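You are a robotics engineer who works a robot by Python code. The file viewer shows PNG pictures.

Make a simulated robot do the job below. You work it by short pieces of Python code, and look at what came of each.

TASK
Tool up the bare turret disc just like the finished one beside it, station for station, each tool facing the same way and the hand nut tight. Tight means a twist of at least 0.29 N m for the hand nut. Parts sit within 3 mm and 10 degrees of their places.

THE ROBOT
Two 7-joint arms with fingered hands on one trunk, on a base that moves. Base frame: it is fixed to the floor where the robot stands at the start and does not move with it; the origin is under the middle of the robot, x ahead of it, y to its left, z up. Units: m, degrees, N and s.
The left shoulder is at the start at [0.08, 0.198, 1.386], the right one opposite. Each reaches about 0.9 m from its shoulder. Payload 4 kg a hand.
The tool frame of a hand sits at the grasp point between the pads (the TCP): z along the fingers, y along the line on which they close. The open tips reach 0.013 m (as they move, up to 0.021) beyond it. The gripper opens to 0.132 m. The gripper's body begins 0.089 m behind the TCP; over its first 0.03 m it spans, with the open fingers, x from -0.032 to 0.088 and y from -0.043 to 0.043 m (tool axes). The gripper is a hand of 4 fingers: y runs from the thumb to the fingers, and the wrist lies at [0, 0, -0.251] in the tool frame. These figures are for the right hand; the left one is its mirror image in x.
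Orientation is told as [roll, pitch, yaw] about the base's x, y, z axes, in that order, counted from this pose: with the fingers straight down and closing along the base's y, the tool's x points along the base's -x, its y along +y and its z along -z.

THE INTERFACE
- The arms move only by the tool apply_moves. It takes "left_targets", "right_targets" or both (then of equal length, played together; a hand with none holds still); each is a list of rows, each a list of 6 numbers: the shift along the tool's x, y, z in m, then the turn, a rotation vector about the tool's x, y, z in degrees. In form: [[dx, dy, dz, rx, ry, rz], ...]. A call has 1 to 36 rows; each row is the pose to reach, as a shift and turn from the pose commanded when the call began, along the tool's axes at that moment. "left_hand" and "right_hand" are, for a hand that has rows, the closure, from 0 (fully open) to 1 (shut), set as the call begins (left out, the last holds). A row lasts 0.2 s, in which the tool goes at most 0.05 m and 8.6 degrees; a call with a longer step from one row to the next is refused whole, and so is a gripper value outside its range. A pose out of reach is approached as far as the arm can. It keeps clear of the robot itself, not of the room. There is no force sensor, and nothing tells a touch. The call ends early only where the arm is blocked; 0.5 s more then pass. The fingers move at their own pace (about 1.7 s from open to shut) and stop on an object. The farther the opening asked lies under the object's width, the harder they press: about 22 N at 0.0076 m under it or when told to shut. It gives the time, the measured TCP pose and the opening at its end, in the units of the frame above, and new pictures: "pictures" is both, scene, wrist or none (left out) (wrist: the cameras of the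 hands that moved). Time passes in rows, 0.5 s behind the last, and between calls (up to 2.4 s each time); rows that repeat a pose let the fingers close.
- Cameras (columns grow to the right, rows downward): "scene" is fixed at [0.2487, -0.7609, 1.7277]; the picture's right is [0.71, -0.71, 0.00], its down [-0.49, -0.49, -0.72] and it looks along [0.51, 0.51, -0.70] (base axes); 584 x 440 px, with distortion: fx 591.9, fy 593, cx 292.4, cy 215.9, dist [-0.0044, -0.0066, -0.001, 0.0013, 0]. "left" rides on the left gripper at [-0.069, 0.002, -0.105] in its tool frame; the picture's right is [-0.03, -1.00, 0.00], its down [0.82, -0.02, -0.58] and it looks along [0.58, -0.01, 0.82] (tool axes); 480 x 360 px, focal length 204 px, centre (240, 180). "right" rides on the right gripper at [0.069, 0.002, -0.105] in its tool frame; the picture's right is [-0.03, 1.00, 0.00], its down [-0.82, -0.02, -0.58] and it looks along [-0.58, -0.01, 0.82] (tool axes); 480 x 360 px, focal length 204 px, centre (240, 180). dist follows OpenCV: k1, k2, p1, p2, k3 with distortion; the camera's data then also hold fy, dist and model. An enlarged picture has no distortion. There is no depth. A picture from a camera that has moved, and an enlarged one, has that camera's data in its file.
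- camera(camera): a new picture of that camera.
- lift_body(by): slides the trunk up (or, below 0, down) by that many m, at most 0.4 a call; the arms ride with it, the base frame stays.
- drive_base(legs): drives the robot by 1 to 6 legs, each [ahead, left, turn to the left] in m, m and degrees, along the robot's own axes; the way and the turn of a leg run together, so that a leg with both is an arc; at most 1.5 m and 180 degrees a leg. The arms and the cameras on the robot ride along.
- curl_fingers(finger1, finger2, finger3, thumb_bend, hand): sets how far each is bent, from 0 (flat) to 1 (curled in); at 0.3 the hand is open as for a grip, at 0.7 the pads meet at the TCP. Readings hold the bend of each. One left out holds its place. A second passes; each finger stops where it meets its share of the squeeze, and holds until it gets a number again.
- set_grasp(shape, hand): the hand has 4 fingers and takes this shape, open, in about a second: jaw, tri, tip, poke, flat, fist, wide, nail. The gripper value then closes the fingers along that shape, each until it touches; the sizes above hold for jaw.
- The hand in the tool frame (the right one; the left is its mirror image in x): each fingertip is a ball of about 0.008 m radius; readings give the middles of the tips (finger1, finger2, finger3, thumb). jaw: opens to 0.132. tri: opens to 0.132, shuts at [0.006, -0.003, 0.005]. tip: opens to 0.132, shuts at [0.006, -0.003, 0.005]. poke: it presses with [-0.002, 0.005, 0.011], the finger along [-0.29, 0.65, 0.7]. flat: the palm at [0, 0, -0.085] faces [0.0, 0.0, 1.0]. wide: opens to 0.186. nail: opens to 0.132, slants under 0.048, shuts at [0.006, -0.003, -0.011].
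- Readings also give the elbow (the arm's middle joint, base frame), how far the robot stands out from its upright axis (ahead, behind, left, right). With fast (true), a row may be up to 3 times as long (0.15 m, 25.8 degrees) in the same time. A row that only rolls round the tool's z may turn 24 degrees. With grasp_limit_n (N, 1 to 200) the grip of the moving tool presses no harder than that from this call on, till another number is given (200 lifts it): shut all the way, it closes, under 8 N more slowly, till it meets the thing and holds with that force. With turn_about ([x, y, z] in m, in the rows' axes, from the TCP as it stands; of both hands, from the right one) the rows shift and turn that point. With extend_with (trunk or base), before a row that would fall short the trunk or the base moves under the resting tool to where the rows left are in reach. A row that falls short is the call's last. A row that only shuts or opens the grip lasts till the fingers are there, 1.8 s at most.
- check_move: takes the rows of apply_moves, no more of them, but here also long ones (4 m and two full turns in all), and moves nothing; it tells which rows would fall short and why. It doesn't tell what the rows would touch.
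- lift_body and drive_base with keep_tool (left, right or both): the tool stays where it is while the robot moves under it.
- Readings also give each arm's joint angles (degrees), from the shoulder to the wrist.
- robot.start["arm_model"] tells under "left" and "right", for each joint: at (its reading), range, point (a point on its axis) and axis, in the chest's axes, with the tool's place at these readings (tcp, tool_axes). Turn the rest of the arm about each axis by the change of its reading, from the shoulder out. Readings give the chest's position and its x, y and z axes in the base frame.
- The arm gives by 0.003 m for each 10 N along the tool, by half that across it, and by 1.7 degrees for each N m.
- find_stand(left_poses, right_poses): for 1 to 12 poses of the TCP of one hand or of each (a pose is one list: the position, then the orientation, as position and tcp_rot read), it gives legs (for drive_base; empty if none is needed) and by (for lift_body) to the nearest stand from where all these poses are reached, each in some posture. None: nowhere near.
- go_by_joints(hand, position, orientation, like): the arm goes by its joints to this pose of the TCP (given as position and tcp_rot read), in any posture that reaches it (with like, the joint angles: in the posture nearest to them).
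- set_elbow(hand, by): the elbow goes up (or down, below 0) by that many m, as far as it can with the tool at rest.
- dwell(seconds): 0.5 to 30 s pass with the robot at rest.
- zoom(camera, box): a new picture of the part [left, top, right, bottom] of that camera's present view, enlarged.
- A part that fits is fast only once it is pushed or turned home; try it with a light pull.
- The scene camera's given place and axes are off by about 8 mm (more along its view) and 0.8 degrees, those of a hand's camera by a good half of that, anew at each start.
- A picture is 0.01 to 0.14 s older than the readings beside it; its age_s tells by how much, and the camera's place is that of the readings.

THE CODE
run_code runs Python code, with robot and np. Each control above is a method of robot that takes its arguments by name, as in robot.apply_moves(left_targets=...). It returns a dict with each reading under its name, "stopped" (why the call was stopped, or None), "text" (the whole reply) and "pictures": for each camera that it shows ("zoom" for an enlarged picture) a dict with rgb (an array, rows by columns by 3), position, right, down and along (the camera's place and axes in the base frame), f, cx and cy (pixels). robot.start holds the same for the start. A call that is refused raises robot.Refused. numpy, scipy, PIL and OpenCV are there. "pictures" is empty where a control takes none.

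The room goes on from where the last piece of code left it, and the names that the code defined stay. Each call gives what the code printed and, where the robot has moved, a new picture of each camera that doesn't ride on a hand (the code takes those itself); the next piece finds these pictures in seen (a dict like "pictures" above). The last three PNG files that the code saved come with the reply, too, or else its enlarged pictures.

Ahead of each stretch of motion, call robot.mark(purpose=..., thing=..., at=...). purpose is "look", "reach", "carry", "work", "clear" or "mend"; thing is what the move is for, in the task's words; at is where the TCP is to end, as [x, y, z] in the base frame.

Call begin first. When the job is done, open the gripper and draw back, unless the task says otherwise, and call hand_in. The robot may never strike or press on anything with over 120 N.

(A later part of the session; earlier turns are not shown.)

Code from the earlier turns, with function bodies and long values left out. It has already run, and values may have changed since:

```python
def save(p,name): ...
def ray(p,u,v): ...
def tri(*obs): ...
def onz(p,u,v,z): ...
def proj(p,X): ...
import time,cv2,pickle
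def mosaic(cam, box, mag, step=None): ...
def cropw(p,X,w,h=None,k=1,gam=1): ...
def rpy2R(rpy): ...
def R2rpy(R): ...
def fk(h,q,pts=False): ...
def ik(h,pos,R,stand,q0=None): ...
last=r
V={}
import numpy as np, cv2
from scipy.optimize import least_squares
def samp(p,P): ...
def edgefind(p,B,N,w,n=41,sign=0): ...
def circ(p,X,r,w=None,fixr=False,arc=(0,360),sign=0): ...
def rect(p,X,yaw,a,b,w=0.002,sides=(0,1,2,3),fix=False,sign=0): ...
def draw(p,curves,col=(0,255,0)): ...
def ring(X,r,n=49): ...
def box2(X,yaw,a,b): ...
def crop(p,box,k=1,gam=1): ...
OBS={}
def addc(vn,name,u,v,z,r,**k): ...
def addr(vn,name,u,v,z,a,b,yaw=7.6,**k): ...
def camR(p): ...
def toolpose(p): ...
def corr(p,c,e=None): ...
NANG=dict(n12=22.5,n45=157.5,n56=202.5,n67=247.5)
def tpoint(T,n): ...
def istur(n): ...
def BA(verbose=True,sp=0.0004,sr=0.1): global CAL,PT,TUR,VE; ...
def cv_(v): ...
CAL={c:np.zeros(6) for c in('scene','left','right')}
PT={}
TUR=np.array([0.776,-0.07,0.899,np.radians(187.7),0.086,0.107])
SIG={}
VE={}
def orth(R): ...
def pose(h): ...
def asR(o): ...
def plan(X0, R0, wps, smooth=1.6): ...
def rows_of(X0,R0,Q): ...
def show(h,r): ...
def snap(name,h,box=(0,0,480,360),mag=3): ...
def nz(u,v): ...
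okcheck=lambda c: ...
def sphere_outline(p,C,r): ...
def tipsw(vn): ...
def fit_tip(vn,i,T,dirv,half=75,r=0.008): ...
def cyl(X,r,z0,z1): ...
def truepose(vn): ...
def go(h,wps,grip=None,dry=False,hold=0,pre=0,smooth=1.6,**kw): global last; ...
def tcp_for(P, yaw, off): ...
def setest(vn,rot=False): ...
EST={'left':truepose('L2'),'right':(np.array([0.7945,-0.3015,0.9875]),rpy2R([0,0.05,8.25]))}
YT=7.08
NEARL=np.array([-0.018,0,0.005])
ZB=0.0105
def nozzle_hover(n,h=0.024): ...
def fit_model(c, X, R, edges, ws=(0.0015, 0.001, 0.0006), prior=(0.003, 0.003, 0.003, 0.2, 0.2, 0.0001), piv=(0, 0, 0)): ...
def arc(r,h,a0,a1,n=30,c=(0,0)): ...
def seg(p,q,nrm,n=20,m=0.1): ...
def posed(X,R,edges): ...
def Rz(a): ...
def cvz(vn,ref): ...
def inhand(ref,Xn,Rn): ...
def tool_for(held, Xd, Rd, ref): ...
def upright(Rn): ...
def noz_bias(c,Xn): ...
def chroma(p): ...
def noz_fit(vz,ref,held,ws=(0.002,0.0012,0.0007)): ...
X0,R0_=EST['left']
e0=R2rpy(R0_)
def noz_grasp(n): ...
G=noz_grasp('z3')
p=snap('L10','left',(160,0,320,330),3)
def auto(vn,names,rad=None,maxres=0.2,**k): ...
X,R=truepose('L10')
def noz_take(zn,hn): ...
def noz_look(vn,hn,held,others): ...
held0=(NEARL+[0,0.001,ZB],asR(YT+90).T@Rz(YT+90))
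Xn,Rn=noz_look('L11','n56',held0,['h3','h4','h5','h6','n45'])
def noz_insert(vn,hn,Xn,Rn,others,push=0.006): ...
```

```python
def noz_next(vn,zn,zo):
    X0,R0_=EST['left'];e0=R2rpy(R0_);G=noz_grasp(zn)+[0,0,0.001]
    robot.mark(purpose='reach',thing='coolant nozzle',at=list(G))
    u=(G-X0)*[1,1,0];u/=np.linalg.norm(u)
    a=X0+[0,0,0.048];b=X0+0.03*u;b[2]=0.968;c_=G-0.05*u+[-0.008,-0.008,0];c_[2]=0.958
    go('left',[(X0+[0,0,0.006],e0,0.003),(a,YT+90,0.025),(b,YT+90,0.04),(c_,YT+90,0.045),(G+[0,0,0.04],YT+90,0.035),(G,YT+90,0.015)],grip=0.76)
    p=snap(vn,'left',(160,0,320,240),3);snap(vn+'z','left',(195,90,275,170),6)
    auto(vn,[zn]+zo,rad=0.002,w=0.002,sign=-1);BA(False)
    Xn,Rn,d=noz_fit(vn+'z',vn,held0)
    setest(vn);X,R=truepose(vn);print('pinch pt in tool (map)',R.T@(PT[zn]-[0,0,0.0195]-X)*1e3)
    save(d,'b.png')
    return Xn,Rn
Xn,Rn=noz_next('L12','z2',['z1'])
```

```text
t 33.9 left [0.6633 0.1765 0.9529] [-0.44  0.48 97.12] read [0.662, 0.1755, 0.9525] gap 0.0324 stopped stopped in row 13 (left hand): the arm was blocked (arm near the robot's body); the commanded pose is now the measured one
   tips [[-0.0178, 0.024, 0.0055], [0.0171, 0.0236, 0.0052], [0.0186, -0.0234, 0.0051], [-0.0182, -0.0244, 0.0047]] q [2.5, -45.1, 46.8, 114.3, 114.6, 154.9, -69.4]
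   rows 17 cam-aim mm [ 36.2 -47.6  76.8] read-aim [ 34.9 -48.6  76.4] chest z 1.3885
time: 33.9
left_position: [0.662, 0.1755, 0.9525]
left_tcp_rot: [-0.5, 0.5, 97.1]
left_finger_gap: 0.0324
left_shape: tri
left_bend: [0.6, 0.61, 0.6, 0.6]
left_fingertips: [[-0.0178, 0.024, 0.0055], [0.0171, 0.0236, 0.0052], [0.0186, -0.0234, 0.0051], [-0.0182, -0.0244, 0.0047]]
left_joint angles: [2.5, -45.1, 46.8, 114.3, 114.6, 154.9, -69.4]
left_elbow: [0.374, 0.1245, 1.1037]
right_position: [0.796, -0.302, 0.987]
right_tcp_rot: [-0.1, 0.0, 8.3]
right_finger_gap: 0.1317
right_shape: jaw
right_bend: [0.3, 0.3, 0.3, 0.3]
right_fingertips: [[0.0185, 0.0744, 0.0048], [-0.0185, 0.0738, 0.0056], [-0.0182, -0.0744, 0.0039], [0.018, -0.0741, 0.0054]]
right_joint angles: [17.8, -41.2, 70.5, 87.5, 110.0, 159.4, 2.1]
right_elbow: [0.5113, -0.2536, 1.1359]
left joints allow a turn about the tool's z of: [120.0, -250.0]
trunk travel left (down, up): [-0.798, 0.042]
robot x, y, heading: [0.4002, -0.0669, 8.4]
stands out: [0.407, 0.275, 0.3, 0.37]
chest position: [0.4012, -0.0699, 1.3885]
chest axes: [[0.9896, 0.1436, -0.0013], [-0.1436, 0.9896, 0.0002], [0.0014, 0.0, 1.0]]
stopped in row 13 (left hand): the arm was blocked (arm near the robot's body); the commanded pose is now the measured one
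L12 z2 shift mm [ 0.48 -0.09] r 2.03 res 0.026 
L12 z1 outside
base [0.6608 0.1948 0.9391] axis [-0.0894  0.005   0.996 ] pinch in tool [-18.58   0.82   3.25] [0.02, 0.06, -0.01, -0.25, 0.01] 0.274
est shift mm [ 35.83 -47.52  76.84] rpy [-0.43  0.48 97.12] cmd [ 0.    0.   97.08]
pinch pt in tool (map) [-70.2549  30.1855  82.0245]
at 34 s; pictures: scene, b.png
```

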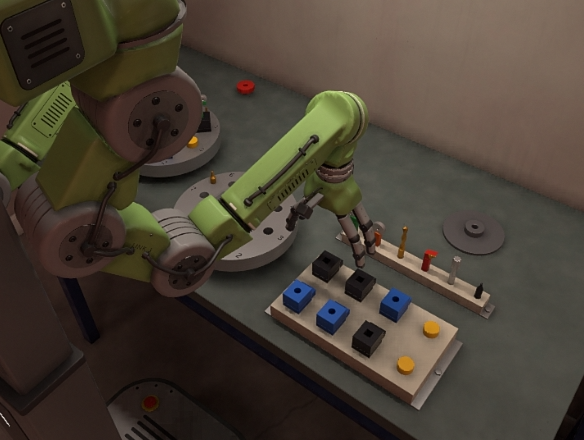

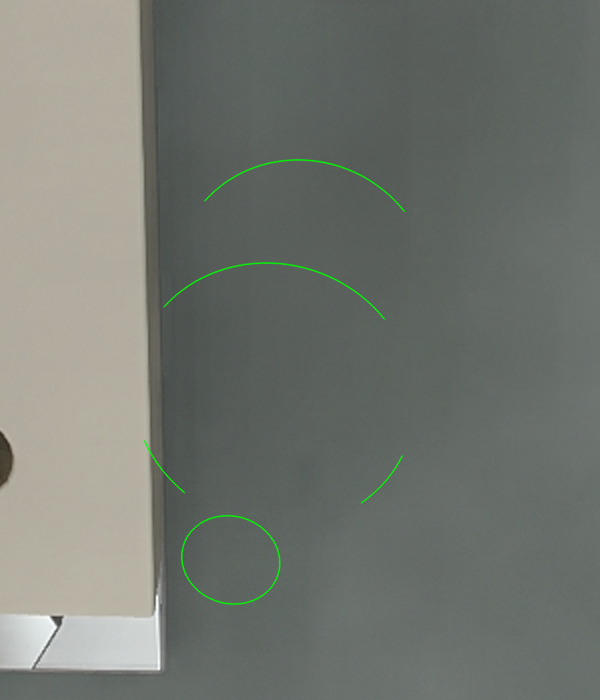

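```python
X,R=truepose('L12');EST['left']=(X,rpy2R([-0.45,0.48,97.1]))
for zn in('z2','z1'):
    G=noz_grasp(zn)
    go('left',[(G+[0,0,0.04],YT+90,0.025),(G,YT+90,0.015)],dry=True)
    st=(0.401,-0.07,8.26,1.3885);q=np.array(last['left_joint angles'])
    for P in (X,G+[0,0,0.04],G,G+[0,0,0.085]):
        q,e=ik('left',P,asR(YT+90),st,q);_,_,PP=fk('left',q,True);print('  ',q.round(0),round(e,1),'j3pt',PP[2].round(3),'elbow',PP[3].round(3))
print(robot.find_stand(left_poses=[[*noz_grasp('z1'),0,0,97],[*(noz_grasp('z1')+[0,0,0.08]),0,0,97],[*noz_grasp('z2'),0,0,97],[*nozzle_hover('n45'),0,0,97],[*nozzle_hover('n12'),0,0,97]])['text'])
save(crop(V['L12'],[0,0,480,720],1,0.7),'a.png')
z=robot.zoom(camera='scene',box=[0,0,292,220])['pictures']['zoom'];save(crop(z,[0,0,584,443],2,0.7),'b.png')
```

```text
8 rows every row is in reach
left fingertips at the last pose, as now bent (base frame): [[0.601, 0.238, 0.869], [0.605, 0.202, 0.87], [0.653, 0.208, 0.87], [0.648, 0.244, 0.87]]
   [  2. -45.  48. 113. 113. 156. -70.] 0.0 j3pt [-0.041  0.194 -0.118] elbow [ 0.004  0.195 -0.284]
   [ 18. -45.  39. 116. 125. 141. -74.] 0.0 j3pt [-0.035  0.162 -0.118] elbow [-0.019  0.167 -0.289]
   [ 18. -42.  31. 114. 133. 130. -66.] 0.0 j3pt [-0.029  0.164 -0.125] elbow [-0.024  0.165 -0.297]
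   [ 18. -53.  54. 113. 117. 151. -82.] 0.0 j3pt [-0.05   0.157 -0.101] elbow [-0.013  0.169 -0.268]
9 rows every row is in reach
left fingertips at the last pose, as now bent (base frame): [[0.594, 0.288, 0.87], [0.599, 0.252, 0.87], [0.646, 0.258, 0.87], [0.642, 0.293, 0.87]]
   [  2. -45.  48. 113. 113. 156. -70.] 0.0 j3pt [-0.041  0.194 -0.118] elbow [ 0.004  0.195 -0.284]
   [ 30. -43.  42. 110. 125. 142. -87.] 0.0 j3pt [-0.021  0.14  -0.123] elbow [ 0.009  0.157 -0.291]
   [ 30. -40.  35. 109. 133. 131. -79.] 0.0 j3pt [-0.014  0.144 -0.129] elbow [ 0.004  0.155 -0.3  ]
   [ 30. -51.  58. 107. 118. 151. -94.] 0.0 j3pt [-0.035  0.132 -0.105] elbow [ 0.014  0.16  -0.267]
legs: []
by: 0.0
at 34 s; pictures: scene, a.png, b.png
```

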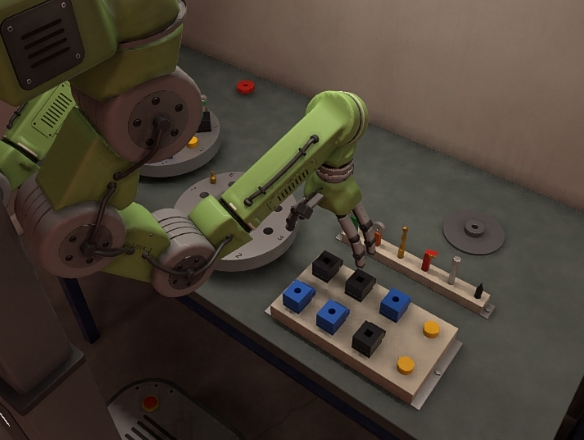

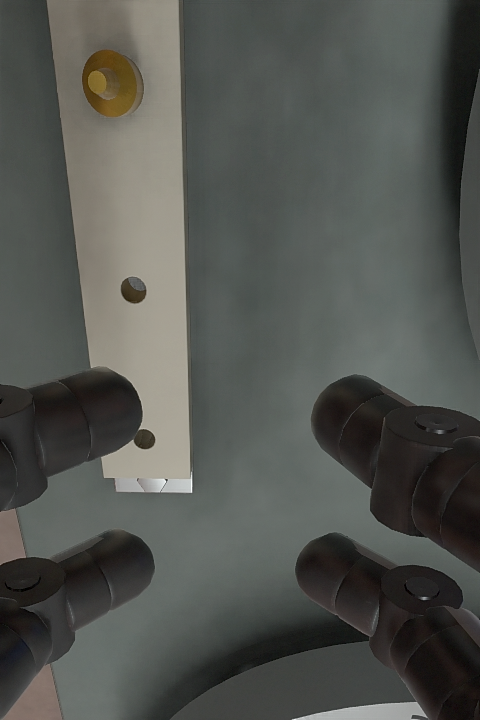

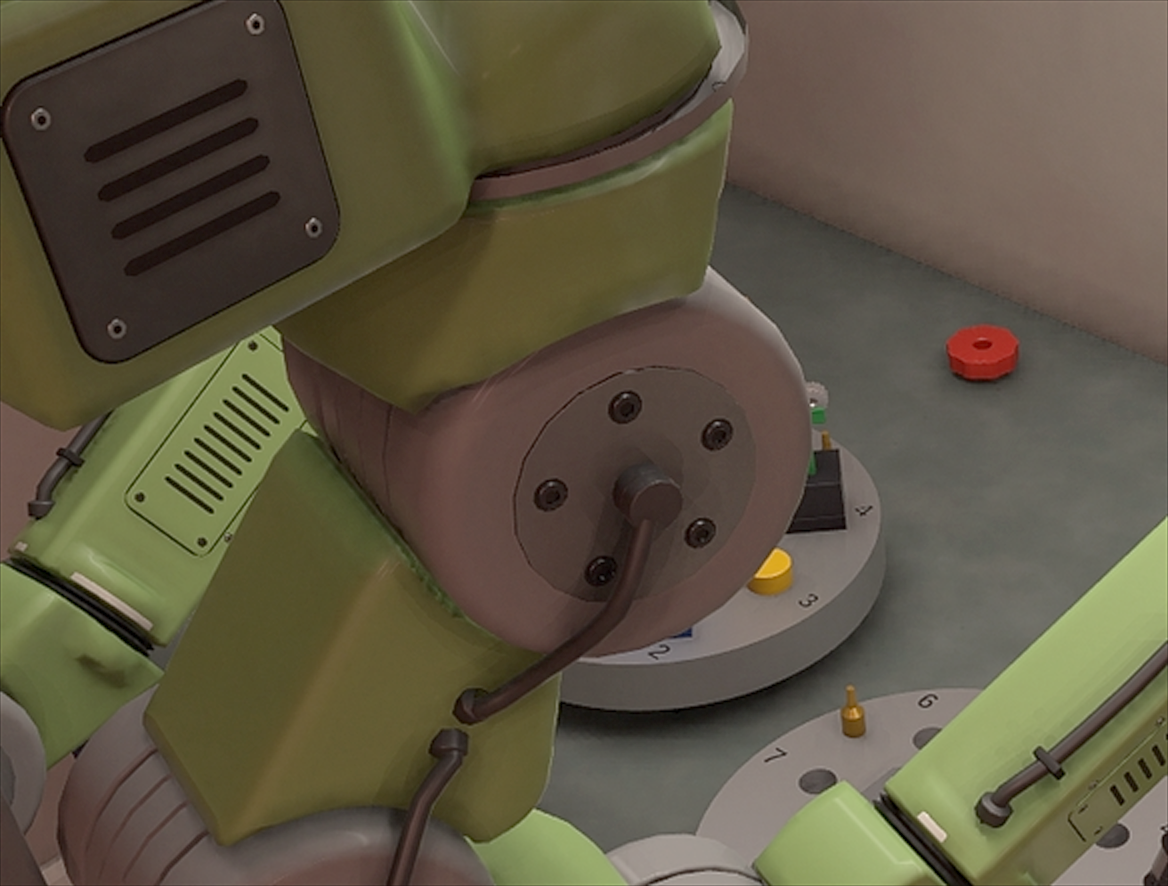

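```python
def drive(legs,**k):
    global last
    c0=np.array(last['chest position']);A0=np.array(last['chest axes']).T
    last=robot.drive_base(legs=legs,**k)
    print(last['stopped'],last['robot x, y, heading'],last['chest position'])
    for h in('left','right'):
        X,R=pose(h);Xm=(X+np.array(last[h+'_position']))/2;e=R2rpy(R);e0=R2rpy(EST[h][1]);EST[h]=(Xm,rpy2R([e0[0],e0[1],e[2]]));print(h,X,last[h+'_position'],e.round(2))
robot.mark(purpose='mend',thing='coolant nozzle (room for the arm)',at=[0.594,0.166,0.953])
drive([[-0.07,0,0]])
def noz_atgrasp(vn,zn,zo):
    p=snap(vn,'left',(160,0,320,240),3);snap(vn+'z','left',(195,90,275,170),6)
    auto(vn,[zn]+zo,rad=0.002,w=0.002,sign=-1);BA(False)
    Xn,Rn,d=noz_fit(vn+'z',vn,held0)
    setest(vn);X,R=truepose(vn);print('pinch pt in tool (map)',R.T@(PT[zn]-[0,0,0.0195]-X)*1e3)
    save(d,'b.png')
G=noz_grasp('z2')+[0,0,0.001]
robot.mark(purpose='reach',thing='coolant nozzle',at=list(G))
go('left',[(G+[0,0,0.04],YT+90,0.03),(G,YT+90,0.015)])
if not last['stopped']: noz_atgrasp('L13','z2',['z1'])
```

```text
None [0.3306, -0.0794, 8.4] [0.3265, -0.0791, 1.3897]
left [0.5897 0.1669 0.9534] [0.5893, 0.1653, 0.9527] [-0.74  0.62 97.11]
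right [ 0.7234 -0.3119  0.9884] [0.7228, -0.3123, 0.9887] [-0.06 -0.23  8.24]
t 37.6 left [0.6312 0.2269 0.8756] [-0.07  0.21 97.02] read [0.6311, 0.2259, 0.8756] gap 0.0324 stopped None
   tips [[-0.0178, 0.024, 0.0055], [0.0171, 0.0236, 0.0052], [0.0186, -0.0234, 0.0051], [-0.0182, -0.0244, 0.0047]] q [13.4, -27.6, 29.6, 105.5, 128.3, 137.1, -66.4]
   rows 7 cam-aim mm [ 4.   2.8 -0.6] read-aim [ 3.9  1.8 -0.5] chest z 1.386
L13 z2 shift mm [-0.31  0.44] r 2.01 res 0.022 
L13 z1 shift mm [-0.12  0.1 ] r 2.02 res 0.014 
base [0.6248 0.2436 0.8642] axis [0.1319 0.0682 0.9889] pinch in tool [-18.06   3.08   1.18] [0.03, -0.02, -0.0, -0.29, 0.17] 0.147
est shift mm [ 4.21  2.7  -0.26] rpy [-0.07  0.21 97.03] cmd [ 0.    0.   97.08]
pinch pt in tool (map) [-15.9449   4.594    5.7816]
at 38 s; pictures: scene, b.png
```

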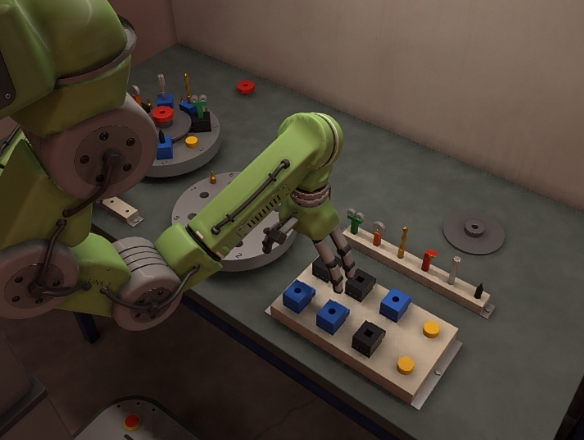

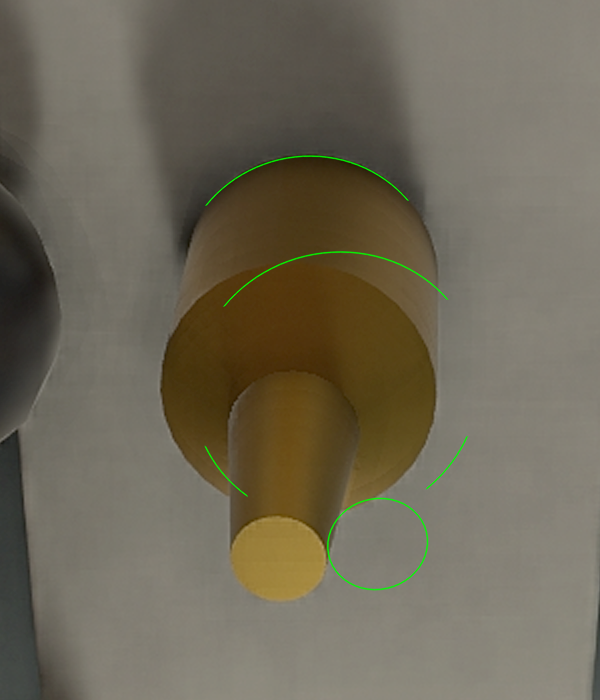

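```python
G=noz_grasp('z2')
go('left',[(G,YT+90,0.005)],smooth=0.5)
noz_atgrasp('L14','z2',['z1'])
X,R=truepose('L14');off=R.T@(PT['z2']-[0,0,0.0195]-X)-NEARL
if np.abs(off).max()<0.002:
    noz_take('z2','n45')
    Xn,Rn=noz_look('L15','n45',held0,['h5','h4','h3','h6'])
```

```text
t 38.3 left [0.628  0.2223 0.8755] [-0.22  0.22 97.08] read [0.6272, 0.223, 0.8741] gap 0.0324 stopped None
   tips [[-0.0178, 0.024, 0.0055], [0.0171, 0.0236, 0.0052], [0.0186, -0.0234, 0.0051], [-0.0182, -0.0244, 0.0047]] q [13.0, -28.4, 29.1, 106.5, 128.8, 136.4, -65.5]
   rows 2 cam-aim mm [ 0.9 -1.8  0.5] read-aim [ 0.1 -1.2 -0.9] chest z 1.386
L14 z2 shift mm [ 0.47 -1.57] r 2.04 res 0.016 
L14 z1 shift mm [ 0.39 -1.14] r 2.04 res 0.008 
base [0.6251 0.2419 0.8598] axis [-0.0017 -0.0014  1.    ] pinch in tool [-18.75   0.36   4.54] [0.03, 0.01, -0.0, -0.02, -0.03] 0.018
est shift mm [ 0.53 -0.85 -0.09] rpy [-0.22  0.23 97.07] cmd [ 0.    0.   97.08]
pinch pt in tool (map) [-18.7225   0.3999   4.6829]
t 40.4 left [0.628  0.2233 0.8748] [-0.18  0.25 97.11] read [0.626, 0.2225, 0.8754] gap 0.0054 stopped None
   tips [[-0.0177, 0.0111, 0.0047], [0.0185, 0.0059, 0.0044], [0.0175, -0.0046, 0.0038], [-0.0181, -0.0124, 0.0055]] q [13.2, -28.4, 29.2, 106.4, 128.8, 136.4, -65.7]
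   rows 4 cam-aim mm [ 0.8 -0.7 -0.4] read-aim [-1.2 -1.5  0.2] chest z 1.386
t 44.1 left [ 0.8815 -0.1115  0.9309] [-0.05  0.1  97.  ] read [0.88, -0.1135, 0.9322] gap 0.0056 stopped None
   tips [[-0.0177, 0.0111, 0.0047], [0.0185, 0.0059, 0.0044], [0.0175, -0.0046, 0.0038], [-0.0181, -0.0124, 0.0055]] q [-34.1, 35.6, 10.1, 53.4, 137.5, 122.6, -9.6]
   rows 16 cam-aim mm [ 0.6 -2.4 -2.2] read-aim [-0.9 -4.4 -0.9] chest z 1.4007
L15 h5 outside
L15 h4 shift mm [1.01 0.35] r 8.75 res 0.329 REJECTED
L15 h3 shift mm [-1.27  0.47] r 10.45 res 0.377 REJECTED
L15 h6 outside
Traceback (most recent call last):
  File "code39", line 7, in <module>
    Xn,Rn=noz_look('L15','n45',held0,['h5','h4','h3','h6'])
          ~~~~~~~~^^^^^^^^^^^^^^^^^^^^^^^^^^^^^^^^^^^^^^^^^
  File "code34", line 26, in noz_look
    c=cvz(vn+'z',vn);Hc,rr,res=circ(c,tpoint(TUR,hn),0.00325,w=0.002,fixr=True,arc=(YT+90-85,YT+90+85));print('hole fit',(Hc-tpoint(TUR,hn))*1e3,res*1e3)
KeyError: 'L15'
at 44 s; pictures: scene, b.png
```

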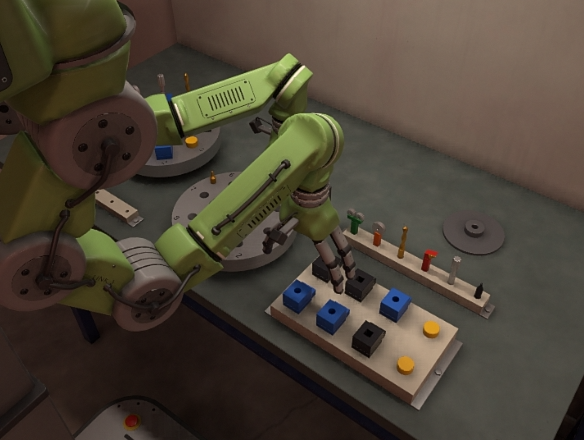

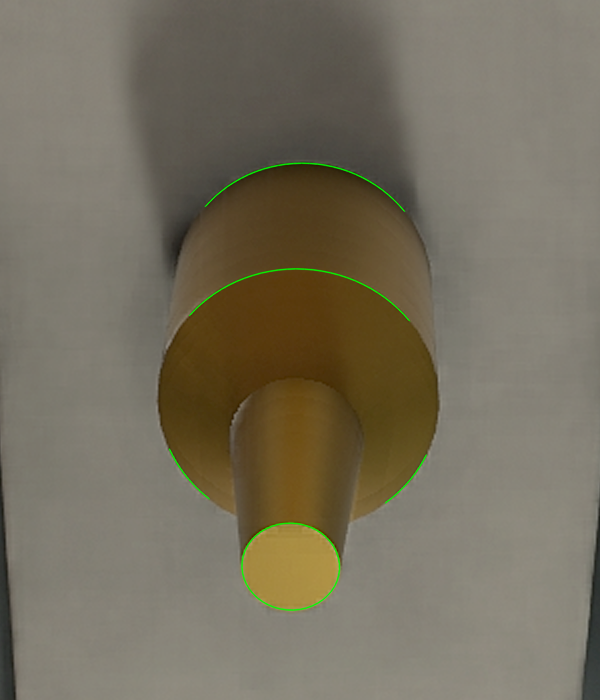

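```python
p=snap('L15','left',(0,0,480,330),3)
c=cv_('L15')
d=draw(c,[ring(tpoint(TUR,'h%d'%i),0.01) for i in range(1,9)]+[ring(tpoint(TUR,n),0.00325) for n in NANG]+[ring(TUR[:3],0.13,200)])
save(crop(d,[0,0,1440,990],1,0.8),'a.png');save(crop(V['L15z'],[0,0,480,480],2,0.7),'b.png')
```

```text
at 44 s; pictures: a.png, b.png
```

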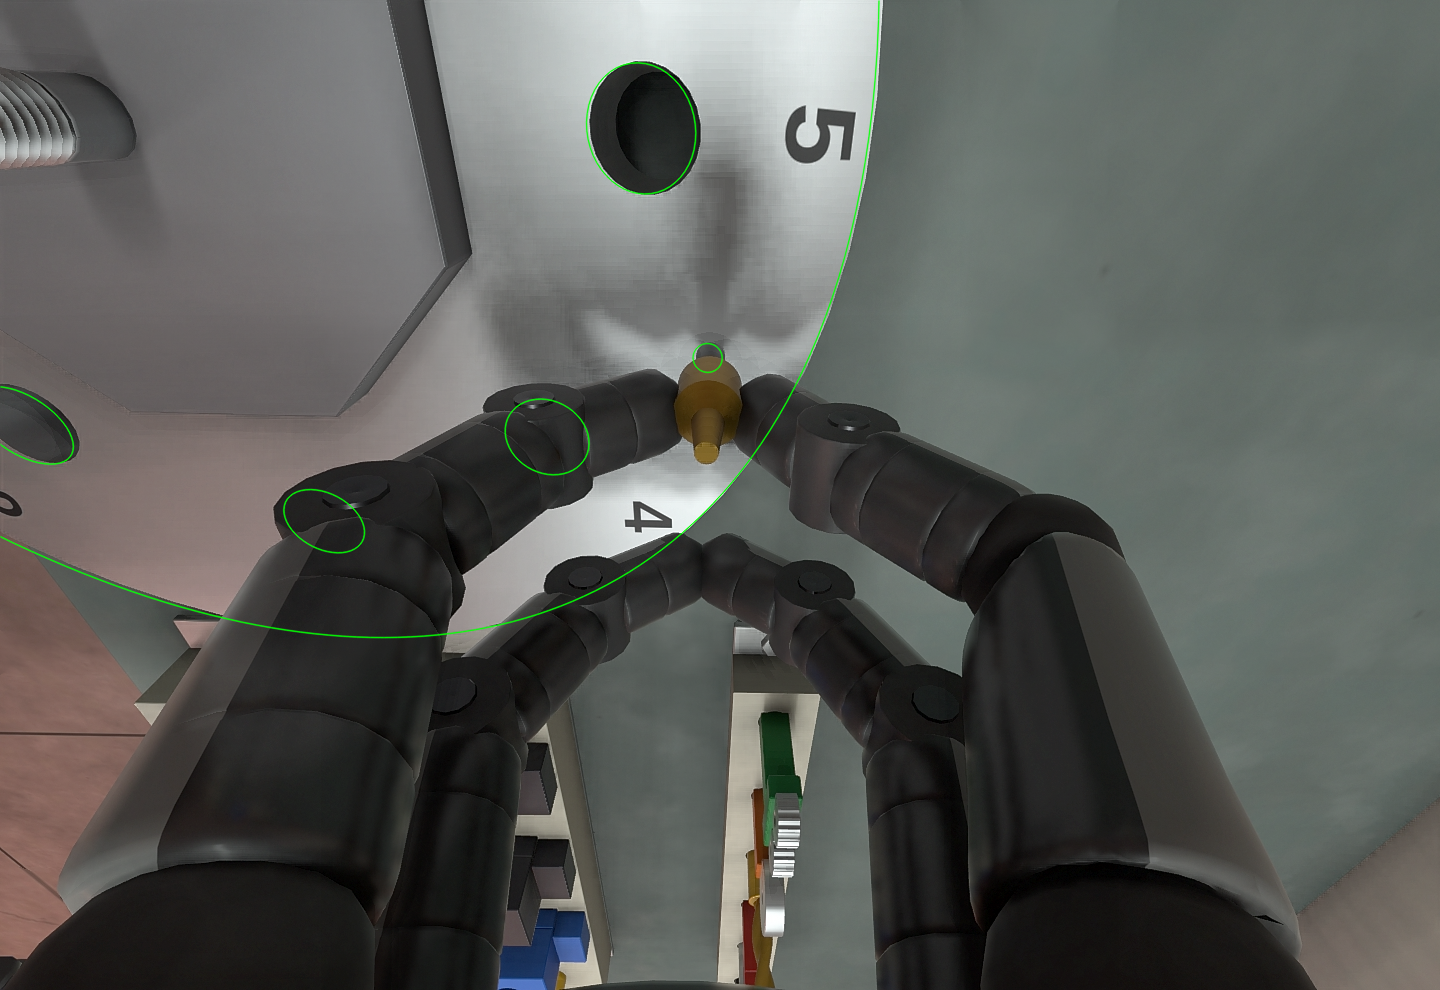

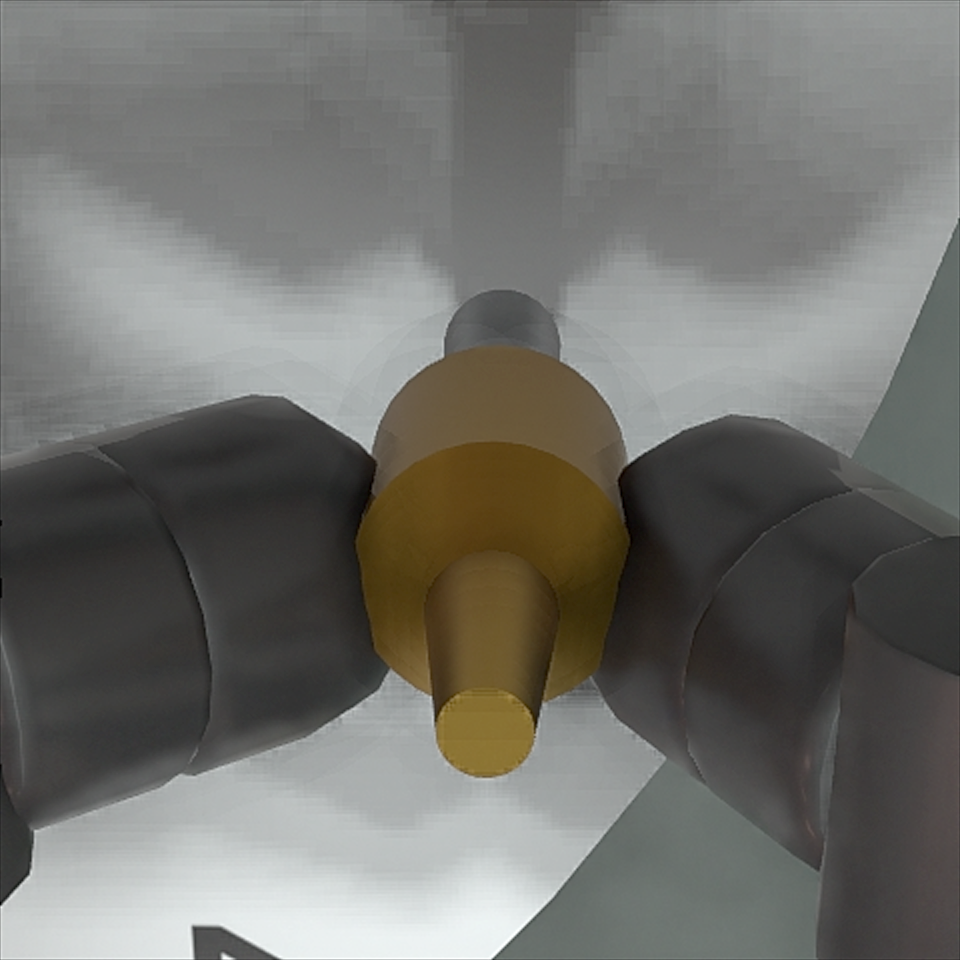

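```python
lib9=r'''
def holefit(c,X,r,w=0.003,thr=55,grey=True):
    X=np.array(X,float);a=np.radians(np.linspace(0,360,120,endpoint=False));N=np.stack([np.cos(a),np.sin(a),0*a],1);Hh,Ww=c['rgb'].shape[:2]
    for ww in (w,w*0.5,0.0008):
        B=X+r*N;uv=proj(c,B+ww*N);ok=(uv.min(1)>2)&(uv[:,0]<Ww-2)&(uv[:,1]<Hh-2)
        if ok.sum()<20: return X,0,1
        t,g=edgefind(c,B,N,ww,sign=1)
        Io=samp(c,B+(t[:,None]+0.0009)*N)**2;Ii=samp(c,B+(t[:,None]-0.0007)*N)**2
        ok&=(Io.mean(1)>thr)&(Io.mean(1)>Ii.mean(1)*1.04)
        if grey: ok&=(Io[:,2]>0.75*Io[:,0])&(Ii[:,2]>0.6*Ii[:,0])&(Io[:,2]<1.4*Io[:,0])
        if ok.sum()<20: return X,0,1
        o=least_squares(lambda x:(t[ok]-N[ok,:2]@x)*1e3,[0,0],loss='cauchy',f_scale=max(0.1,ww*1e3*0.1));X=X+[*o.x,0]
    inl=np.abs(o.fun)<0.2
    cond=np.sqrt(np.linalg.eigvalsh(N[ok][inl,:2].T@N[ok][inl,:2]/120*2)[0]) if inl.sum()>5 else 0
    return X,inl.sum()/120,cond
def holes(vn,names=None,w=0.003,zv=None,q=0.36):
    c=cv_(vn) if zv is None else corr(V[zv],CAL[V[zv]['cam']],VE.get(vn))
    out=[]
    for n in names or [n for n in ['h%d'%i for i in range(1,9)]+list(NANG) if n not in FILLED]:
        X=tpoint(TUR,n);r=0.01012 if n[0]=='h' else 0.00323
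        if (X-c['position'])@c['along']<0.03: continue
        X2,fr,cond=holefit(c,X,r,min(w,r*0.75))
        ok=fr>q and cond>0.45
        if ok: OBS[vn,n]=proj(cv_(vn),X2);SIG[vn,n]=1/cond
        if fr>0.15: out.append('%s%s(%.1f,%.1f|%.2f)'%('' if ok else 'x',n,*((X2-X)[:2]*1e3),fr))
    print(vn,' '.join(out))
def noz_look(vn,hn,held,fresh=True):
    if fresh: snap(vn,'left',(0,0,480,330),3);snap(vn+'z','left',(195,90,275,170),6)
    holes(vn,[n for n in ['h%d'%i for i in range(1,9)]+list(NANG) if n not in FILLED and n!=hn]);holes(vn,[hn],zv=vn+'z',q=0.3);BA(False)
    setest(vn)
    Xn,Rn,d=noz_fit(vn+'z',vn,held,ws=(0.003,0.002,0.0012,0.0007));print('pin-hole',(Xn-Rn[:,2]*0.0115-tpoint(TUR,hn))*1e3)
    d=draw(d,[ring(tpoint(TUR,hn),0.00325)],(255,0,0))
    save(d,'b.png')
    return Xn,Rn
def noz_insert(vn,hn,Xn,Rn,push=0.006):
    hl=inhand(vn,Xn,Rn);Hc=tpoint(TUR,hn);Ru=upright(Rn)
    W=[(*tool_for(hl,Hc+[0,0,z],Ru,vn),v) for z,v in[(0.0148,0.003),(0.008,0.004),(-push,0.005)]]
    robot.mark(purpose='work',thing='coolant nozzle (push home)',at=list(W[-1][0]+[0,0,push]))
    go('left',W,smooth=0.6);FILLED.add(hn)
    v2=vn+'s';snap(v2,'left',(0,0,480,330),3);snap(v2+'z','left',(195,90,275,170),6)
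    holes(v2);BA(False)
    Xn,Rn,d1=noz_fit(v2+'z',v2,hl);print('base-hole',(Xn-Hc)*1e3,truepose(v2)[0]-EST['left'][0])
    save(draw(d1,[ring(Hc,0.0065)],(255,0,0)),'b.png')
'''
exec(lib9)
FILLED={'n67','n56'}
t=time.time()
Xn,Rn=noz_look('L15','n45',held0,fresh=False);print(time.time()-t)
```

```text
L15 h2(1.5,0.7|0.67) xh3(-2.9,-1.5|0.17) h5(0.7,0.2|1.00)
L15 n45(0.6,0.4|0.56)
est shift mm [ 0.06 -2.5  -1.53] rpy [-0.04  0.1  97.03] cmd [ 0.    0.   97.08]
base [ 0.8789 -0.092   0.9167] axis [-0.0072  0.0241  0.9997] pinch in tool [-20.    -0.32   4.38] [0.01, -0.0, -0.0, -0.02, -0.09] 0.02
pin-hole [ 0.2417 -1.0298  5.6478]
20.40240979194641
at 44 s; pictures: b.png
```

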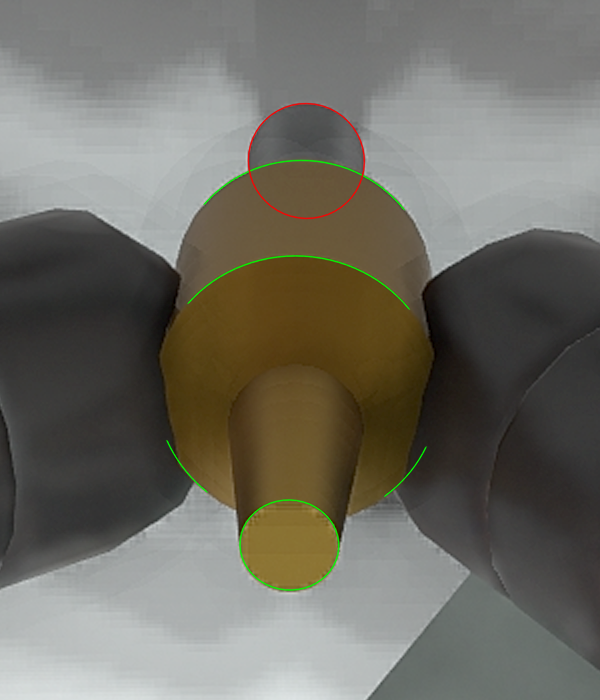

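```python
lib10=r'''
def LOC(vn,sp=0.0012,sr=0.07):
    keys=[k for k in OBS if k[0]==vn and (istur(k[1]) or k[1] in PT)];p=V[vn]
    def f(e):
        c=corr(p,CAL[p['cam']],e);r=[]
        for k in keys:
            X=tpoint(TUR,k[1]) if istur(k[1]) else PT[k[1]];d=np.linalg.norm(X-c['position'])
            r+=list((proj(c,X)-OBS[k])/p['f']*d/(SIG.get(k,1)*(0.00008+0.00015*d)))
        return np.r_[r,e/np.r_[[sp]*3,[np.radians(sr)]*3]]
    o=least_squares(f,np.zeros(6),x_scale=0.001,loss='soft_l1',f_scale=2);VE[vn]=o.x
    sd=np.sqrt(np.diag(np.linalg.inv(o.jac.T@o.jac)))
    print('LOC',vn,len(keys),'pts e',(o.x*np.r_[[1e3]*3,[57.3]*3]).round(2),'sd',(sd[:3]*1e3).round(2),'maxres',np.abs(o.fun[:-6]).max().round(1) if keys else None)
'''
exec(lib10)
exec(lib9.replace('BA(False)\n    setest(vn)','LOC(vn)\n    setest(vn)').replace('holes(v2);BA(False)','holes(v2);LOC(v2)'))
noz_insert('L15','n45',Xn,Rn)
```

```text
t 46.2 left [ 0.8824 -0.1119  0.9133] [ 0.13 -1.6  97.22] read [0.8813, -0.1137, 0.9127] gap 0.0067 stopped None
   tips [[-0.0176, 0.0108, 0.0041], [0.0185, 0.0059, 0.0044], [0.0177, -0.0042, 0.0037], [-0.018, -0.0109, 0.004]] q [-34.5, 38.7, 6.7, 49.3, 139.3, 117.5, -6.1]
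   rows 7 cam-aim mm [ 1.5 -0.7  5.4] read-aim [ 0.4 -2.5  4.8] chest z 1.4006
L15s xh3(0.3,0.0|0.33) xh4(4.5,2.0|0.16) h5(0.1,-0.0|0.93)
LOC L15s 1 pts e [-0.09  0.03  0.01  0.    0.    0.  ] sd [0.19 0.08 1.19] maxres 0.0
base [ 0.8793 -0.0913  0.9014] axis [ 0.0471 -0.0202  0.9987] pinch in tool [-20.45   0.02   2.  ] [-0.01, -0.01, 0.0, 0.1, -0.1] 0.024
base-hole [ 0.4946 -0.0623  1.8759] [ 0.0014 -0.0006  0.0054]
at 46 s; pictures: scene, b.png
```

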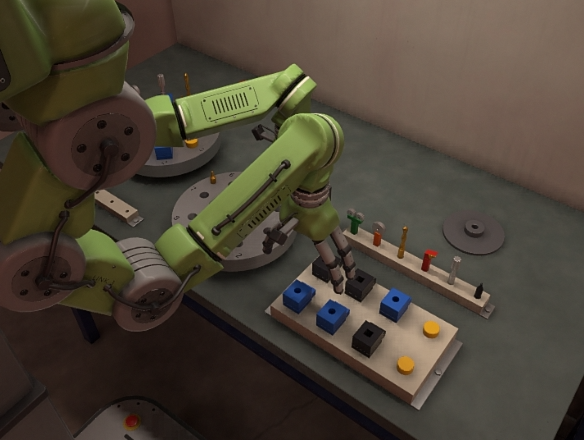

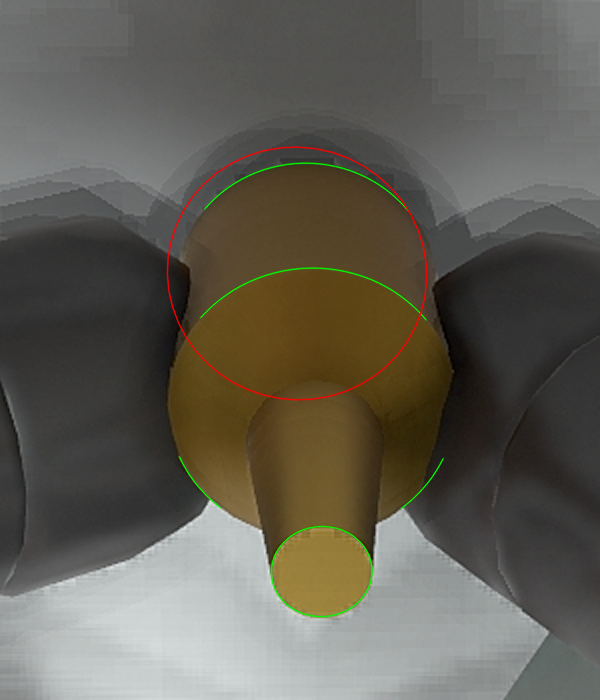

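```python
X0,R0_=EST['left'];e0=R2rpy(R0_)
hl=(NEARL+[-0.002,0,ZB-0.003],held0[1])
go('left',[(X0+[-0.0012,0.0005,-0.0035],e0,0.002)],smooth=0.5,grip=1,grasp_limit_n=22)
v2='L16';snap(v2,'left',(0,0,480,330),3);snap(v2+'z','left',(195,90,275,170),6)
holes(v2,['h5','h2']);holes(v2,['h3'],q=0.25,w=0.0015);LOC(v2)
Xn,Rn,d1=noz_fit(v2+'z',v2,hl,ws=(0.003,0.002,0.0012,0.0007));Hc=tpoint(TUR,'n45');print('base-hole',(Xn-Hc)*1e3,truepose(v2)[0]-EST['left'][0])
save(draw(d1,[ring(Hc,0.0065)],(255,0,0)),'b.png')
```

```text
t 47.2 left [ 0.8823 -0.1112  0.9129] [-0.14 -1.39 97.24] read [0.8818, -0.1126, 0.9122] gap 0.0068 stopped None
   tips [[-0.0176, 0.0108, 0.0041], [0.0185, 0.0057, 0.0027], [0.0177, -0.0042, 0.0037], [-0.018, -0.0109, 0.004]] q [-34.5, 38.3, 6.7, 49.6, 139.5, 117.2, -6.0]
   rows 3 cam-aim mm [ 2.6 -0.5  8.4] read-aim [ 2.1 -1.9  7.8] chest z 1.4003
L16 h5(0.2,0.8|0.88)
L16 h3(0.1,0.3|0.35)
LOC L16 2 pts e [-0.3  -0.79 -0.37 -0.    0.   -0.04] sd [0.11 0.08 0.29] maxres 0.5
base [ 0.8791 -0.0914  0.9007] axis [ 0.0315 -0.0191  0.9993] pinch in tool [-20.51   0.02   1.81] [-0.0, -0.01, 0.0, 0.09, -0.15] 0.029
base-hole [ 0.3208 -0.1752  1.1602] [ 0.0023 -0.0013  0.008 ]
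at 47 s; pictures: scene, b.png
```

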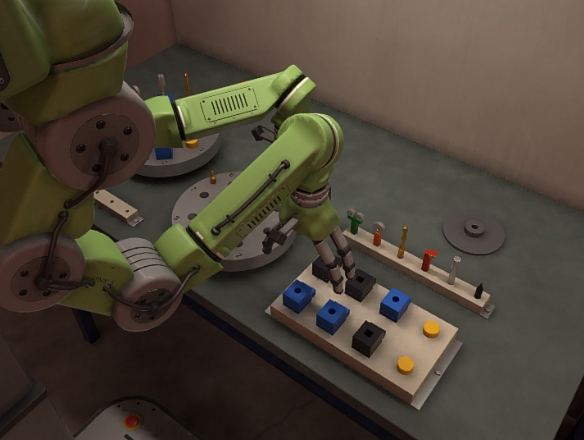

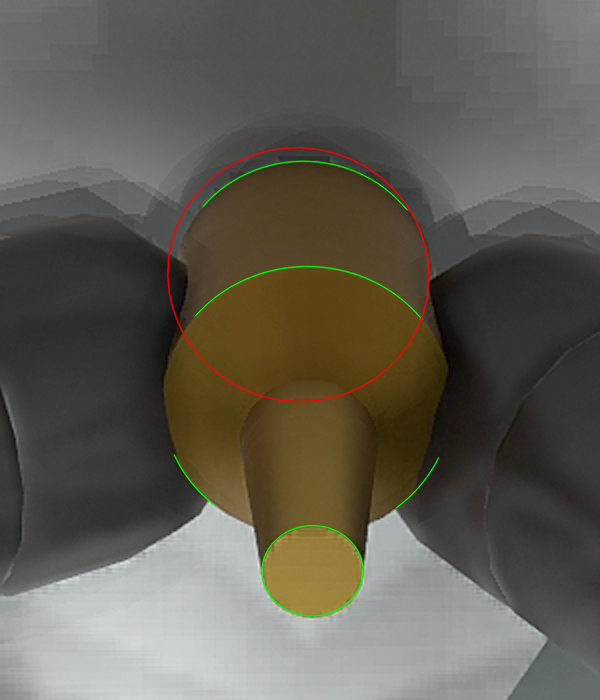

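```python
X0,R0_=EST['left'];e0=R2rpy(R0_)
robot.mark(purpose='mend',thing='coolant nozzle (seat it fully)',at=list(nozzle_hover('n45',0.003)))
T=nozzle_hover('n45',0.003)
go('left',[(X0+[0.001,0,0.008],e0,0.008),(T,YT+90,0.005)],smooth=0.5,grip=0.84)
v2='L17';snap(v2,'left',(0,0,480,330),3);snap(v2+'z','left',(195,90,275,170),6)
holes(v2,['h5','h2']);holes(v2,['h3'],q=0.25,w=0.0015);LOC(v2);setest(v2)
Xn,Rn,d1=noz_fit(v2+'z',v2,inhand(v2,Hc+[0,0,0.001],Rz(YT+90)),ws=(0.002,0.0012,0.0007));print('base-hole',(Xn-Hc)*1e3)
save(draw(d1,[ring(Hc,0.0065)],(255,0,0)),'b.png')
```

```text
t 48.3 left [ 0.8815 -0.1091  0.9208] [-0.03 -0.25 97.22] read [0.8823, -0.1098, 0.9203] gap 0.0215 stopped None
   tips [[-0.0182, 0.0185, 0.0052], [0.0179, 0.0152, 0.0046], [0.0182, -0.0152, 0.0048], [-0.0176, -0.0187, 0.0055]] q [-33.9, 36.2, 8.7, 52.2, 138.9, 119.8, -8.0]
   rows 3 cam-aim mm [ 0.5 -0.   2.8] read-aim [ 1.3 -0.7  2.3] chest z 1.4005
L17 h5(0.3,-0.8|0.50) h2(-1.3,-1.8|0.39)
L17 
LOC L17 2 pts e [-0.53  0.68 -1.39  0.   -0.01 -0.03] sd [0.12 0.11 0.27] maxres 0.3
est shift mm [-0.06  0.66  1.38] rpy [-0.04 -0.26 97.19] cmd [ 0.    0.   97.08]
base [ 0.8787 -0.0912  0.9001] axis [0.0077 0.0108 0.9999] pinch in tool [-17.43  -0.04   8.89] [0.03, 0.0, -0.0, 0.0, -0.02] 0.019
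base-hole [-0.065   0.0277  0.5694]
at 48 s; pictures: scene, b.png
```

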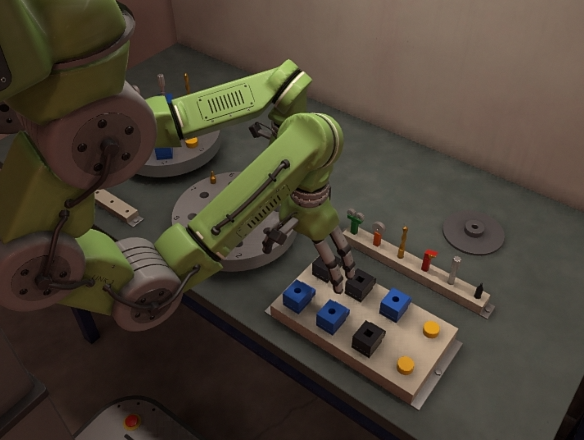

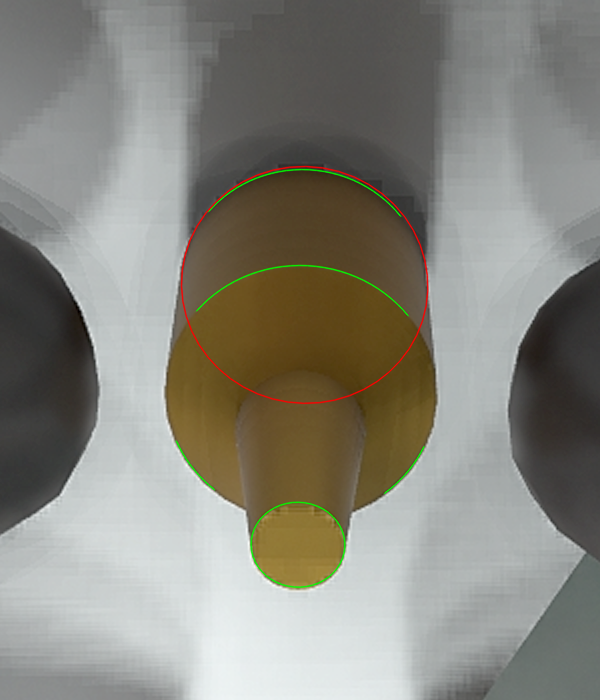

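```python
X0,R0_=EST['left'];e0=R2rpy(R0_)
hl=inhand('L17',Xn,Rn)
go('left',[(X0+[0,-0.0006,-0.0075],e0,0.004)],smooth=0.5,pre=2,grip=1,grasp_limit_n=22)
v2='L18';snap(v2,'left',(0,0,480,330),3);snap(v2+'z','left',(195,90,275,170),6)
holes(v2,['h5','h2']);holes(v2,['h3'],q=0.25,w=0.0015);LOC(v2)
Xn,Rn,d1=noz_fit(v2+'z',v2,inhand(v2,Hc+[0,0,0.0],Rz(YT+90)),ws=(0.002,0.0012,0.0007));print('base-hole',(Xn-Hc)*1e3,truepose(v2)[0]-EST['left'][0])
save(draw(d1,[ring(Hc,0.0065)],(255,0,0)),'b.png')
```

```text
t 50.0 left [ 0.8827 -0.11    0.9163] [ 0.03 -0.37 97.28] read [0.8819, -0.1105, 0.9154] gap 0.0067 stopped None
   tips [[-0.0182, 0.0123, 0.0038], [0.0179, 0.0053, 0.0035], [0.0175, -0.0056, 0.003], [-0.0181, -0.0101, 0.004]] q [-34.0, 37.3, 7.6, 50.9, 139.7, 118.1, -6.9]
   rows 5 cam-aim mm [ 1.8 -1.   4.4] read-aim [ 1.  -1.4  3.5] chest z 1.4001
L18 h5(0.4,-0.7|0.99) xh2(-0.1,-1.2|0.27)
L18 xh3(-0.0,-1.1|0.25)
LOC L18 1 pts e [-0.35  0.7   0.01  0.    0.    0.  ] sd [0.18 0.1  1.19] maxres 0.0
base [ 0.879  -0.0917  0.8995] axis [ 0.0149 -0.0388  0.9991] pinch in tool [-17.46   0.98   6.44] [0.01, 0.02, -0.01, -0.15, -0.03] 0.022
base-hole [ 0.226  -0.4194  0.0134] [ 0.0014 -0.0003  0.0044]
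at 50 s; pictures: scene, b.png
```

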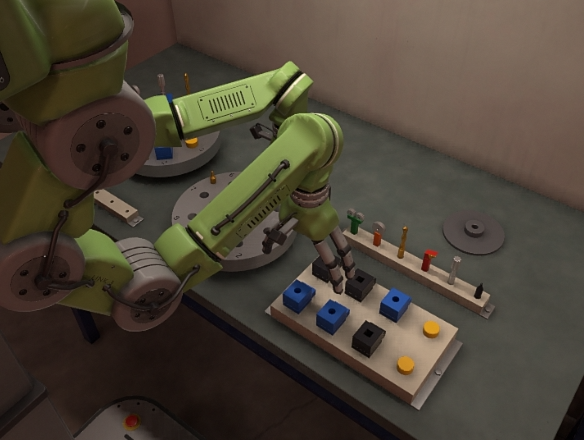

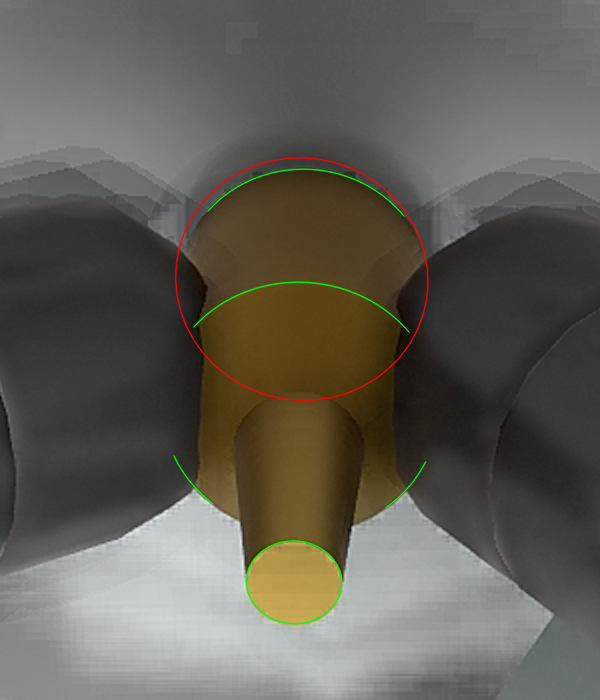

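```python
ZB=0.012;held0=(NEARL+[0,0,ZB],held0[1])
def noz_atgrasp(vn,zn,zo):
    p=snap(vn,'left',(160,0,320,240),3);snap(vn+'z','left',(195,90,275,170),6)
    auto(vn,[zn]+zo,rad=0.002,w=0.003,sign=-1);LOC(vn)
    Xn,Rn,d=noz_fit(vn+'z',vn,inhand(vn,PT[zn]-[0,0,0.03],Rz(YT+90)))
    setest(vn);X,R=truepose(vn);print('pinch pt in tool (map)',R.T@(PT[zn]-[0,0,0.03-ZB]-X)*1e3)
    save(d,'b.png');return Xn,Rn
X0,R0_=EST['left'];e0=R2rpy(R0_);G=noz_grasp('z1')
robot.mark(purpose='reach',thing='coolant nozzle',at=list(G))
go('left',[(X0+[0,0,0.005],e0,0.003),(X0+[0,0,0.045],YT+90,0.025),([0.865,-0.085,0.972],YT+90,0.04),([0.665,0.17,0.96],YT+90,0.045),(G+[0,0,0.04],YT+90,0.03),(G,YT+90,0.015)],grip=0.76)
if not last['stopped']: Xn,Rn=noz_atgrasp('L19','z1',[])
```

```text
t 56.3 left [0.6217 0.2743 0.8759] [-0.11  0.24 97.21] read [0.6206, 0.2749, 0.8752] gap 0.0322 stopped None
   tips [[-0.0179, 0.0237, 0.0048], [0.0181, 0.0239, 0.0059], [0.018, -0.0238, 0.0053], [-0.0178, -0.024, 0.005]] q [23.5, -30.3, 37.6, 94.5, 134.9, 127.3, -69.8]
   rows 20 cam-aim mm [ 0.7  0.5 -0.7] read-aim [-0.4  1.1 -1.4] chest z 1.4077
L19 z1 shift mm [ 0.15 -1.23] r 2.02 res 0.022 
LOC L19 1 pts e [-0.13  0.95 -0.5  -0.   -0.   -0.  ] sd [0.11 0.61 1.1 ] maxres 0.1
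base [0.6188 0.2914 0.8592] axis [-0.0003 -0.0029  1.    ] pinch in tool [-16.39   0.69   4.13] [0.03, -0.01, -0.0, -0.02, -0.02] 0.016
est shift mm [ 0.56  1.45 -1.22] rpy [-0.11  0.24 97.21] cmd [ 0.    0.   97.08]
pinch pt in tool (map) [-16.6501   0.7027   3.7042]
at 56 s; pictures: scene, b.png
```

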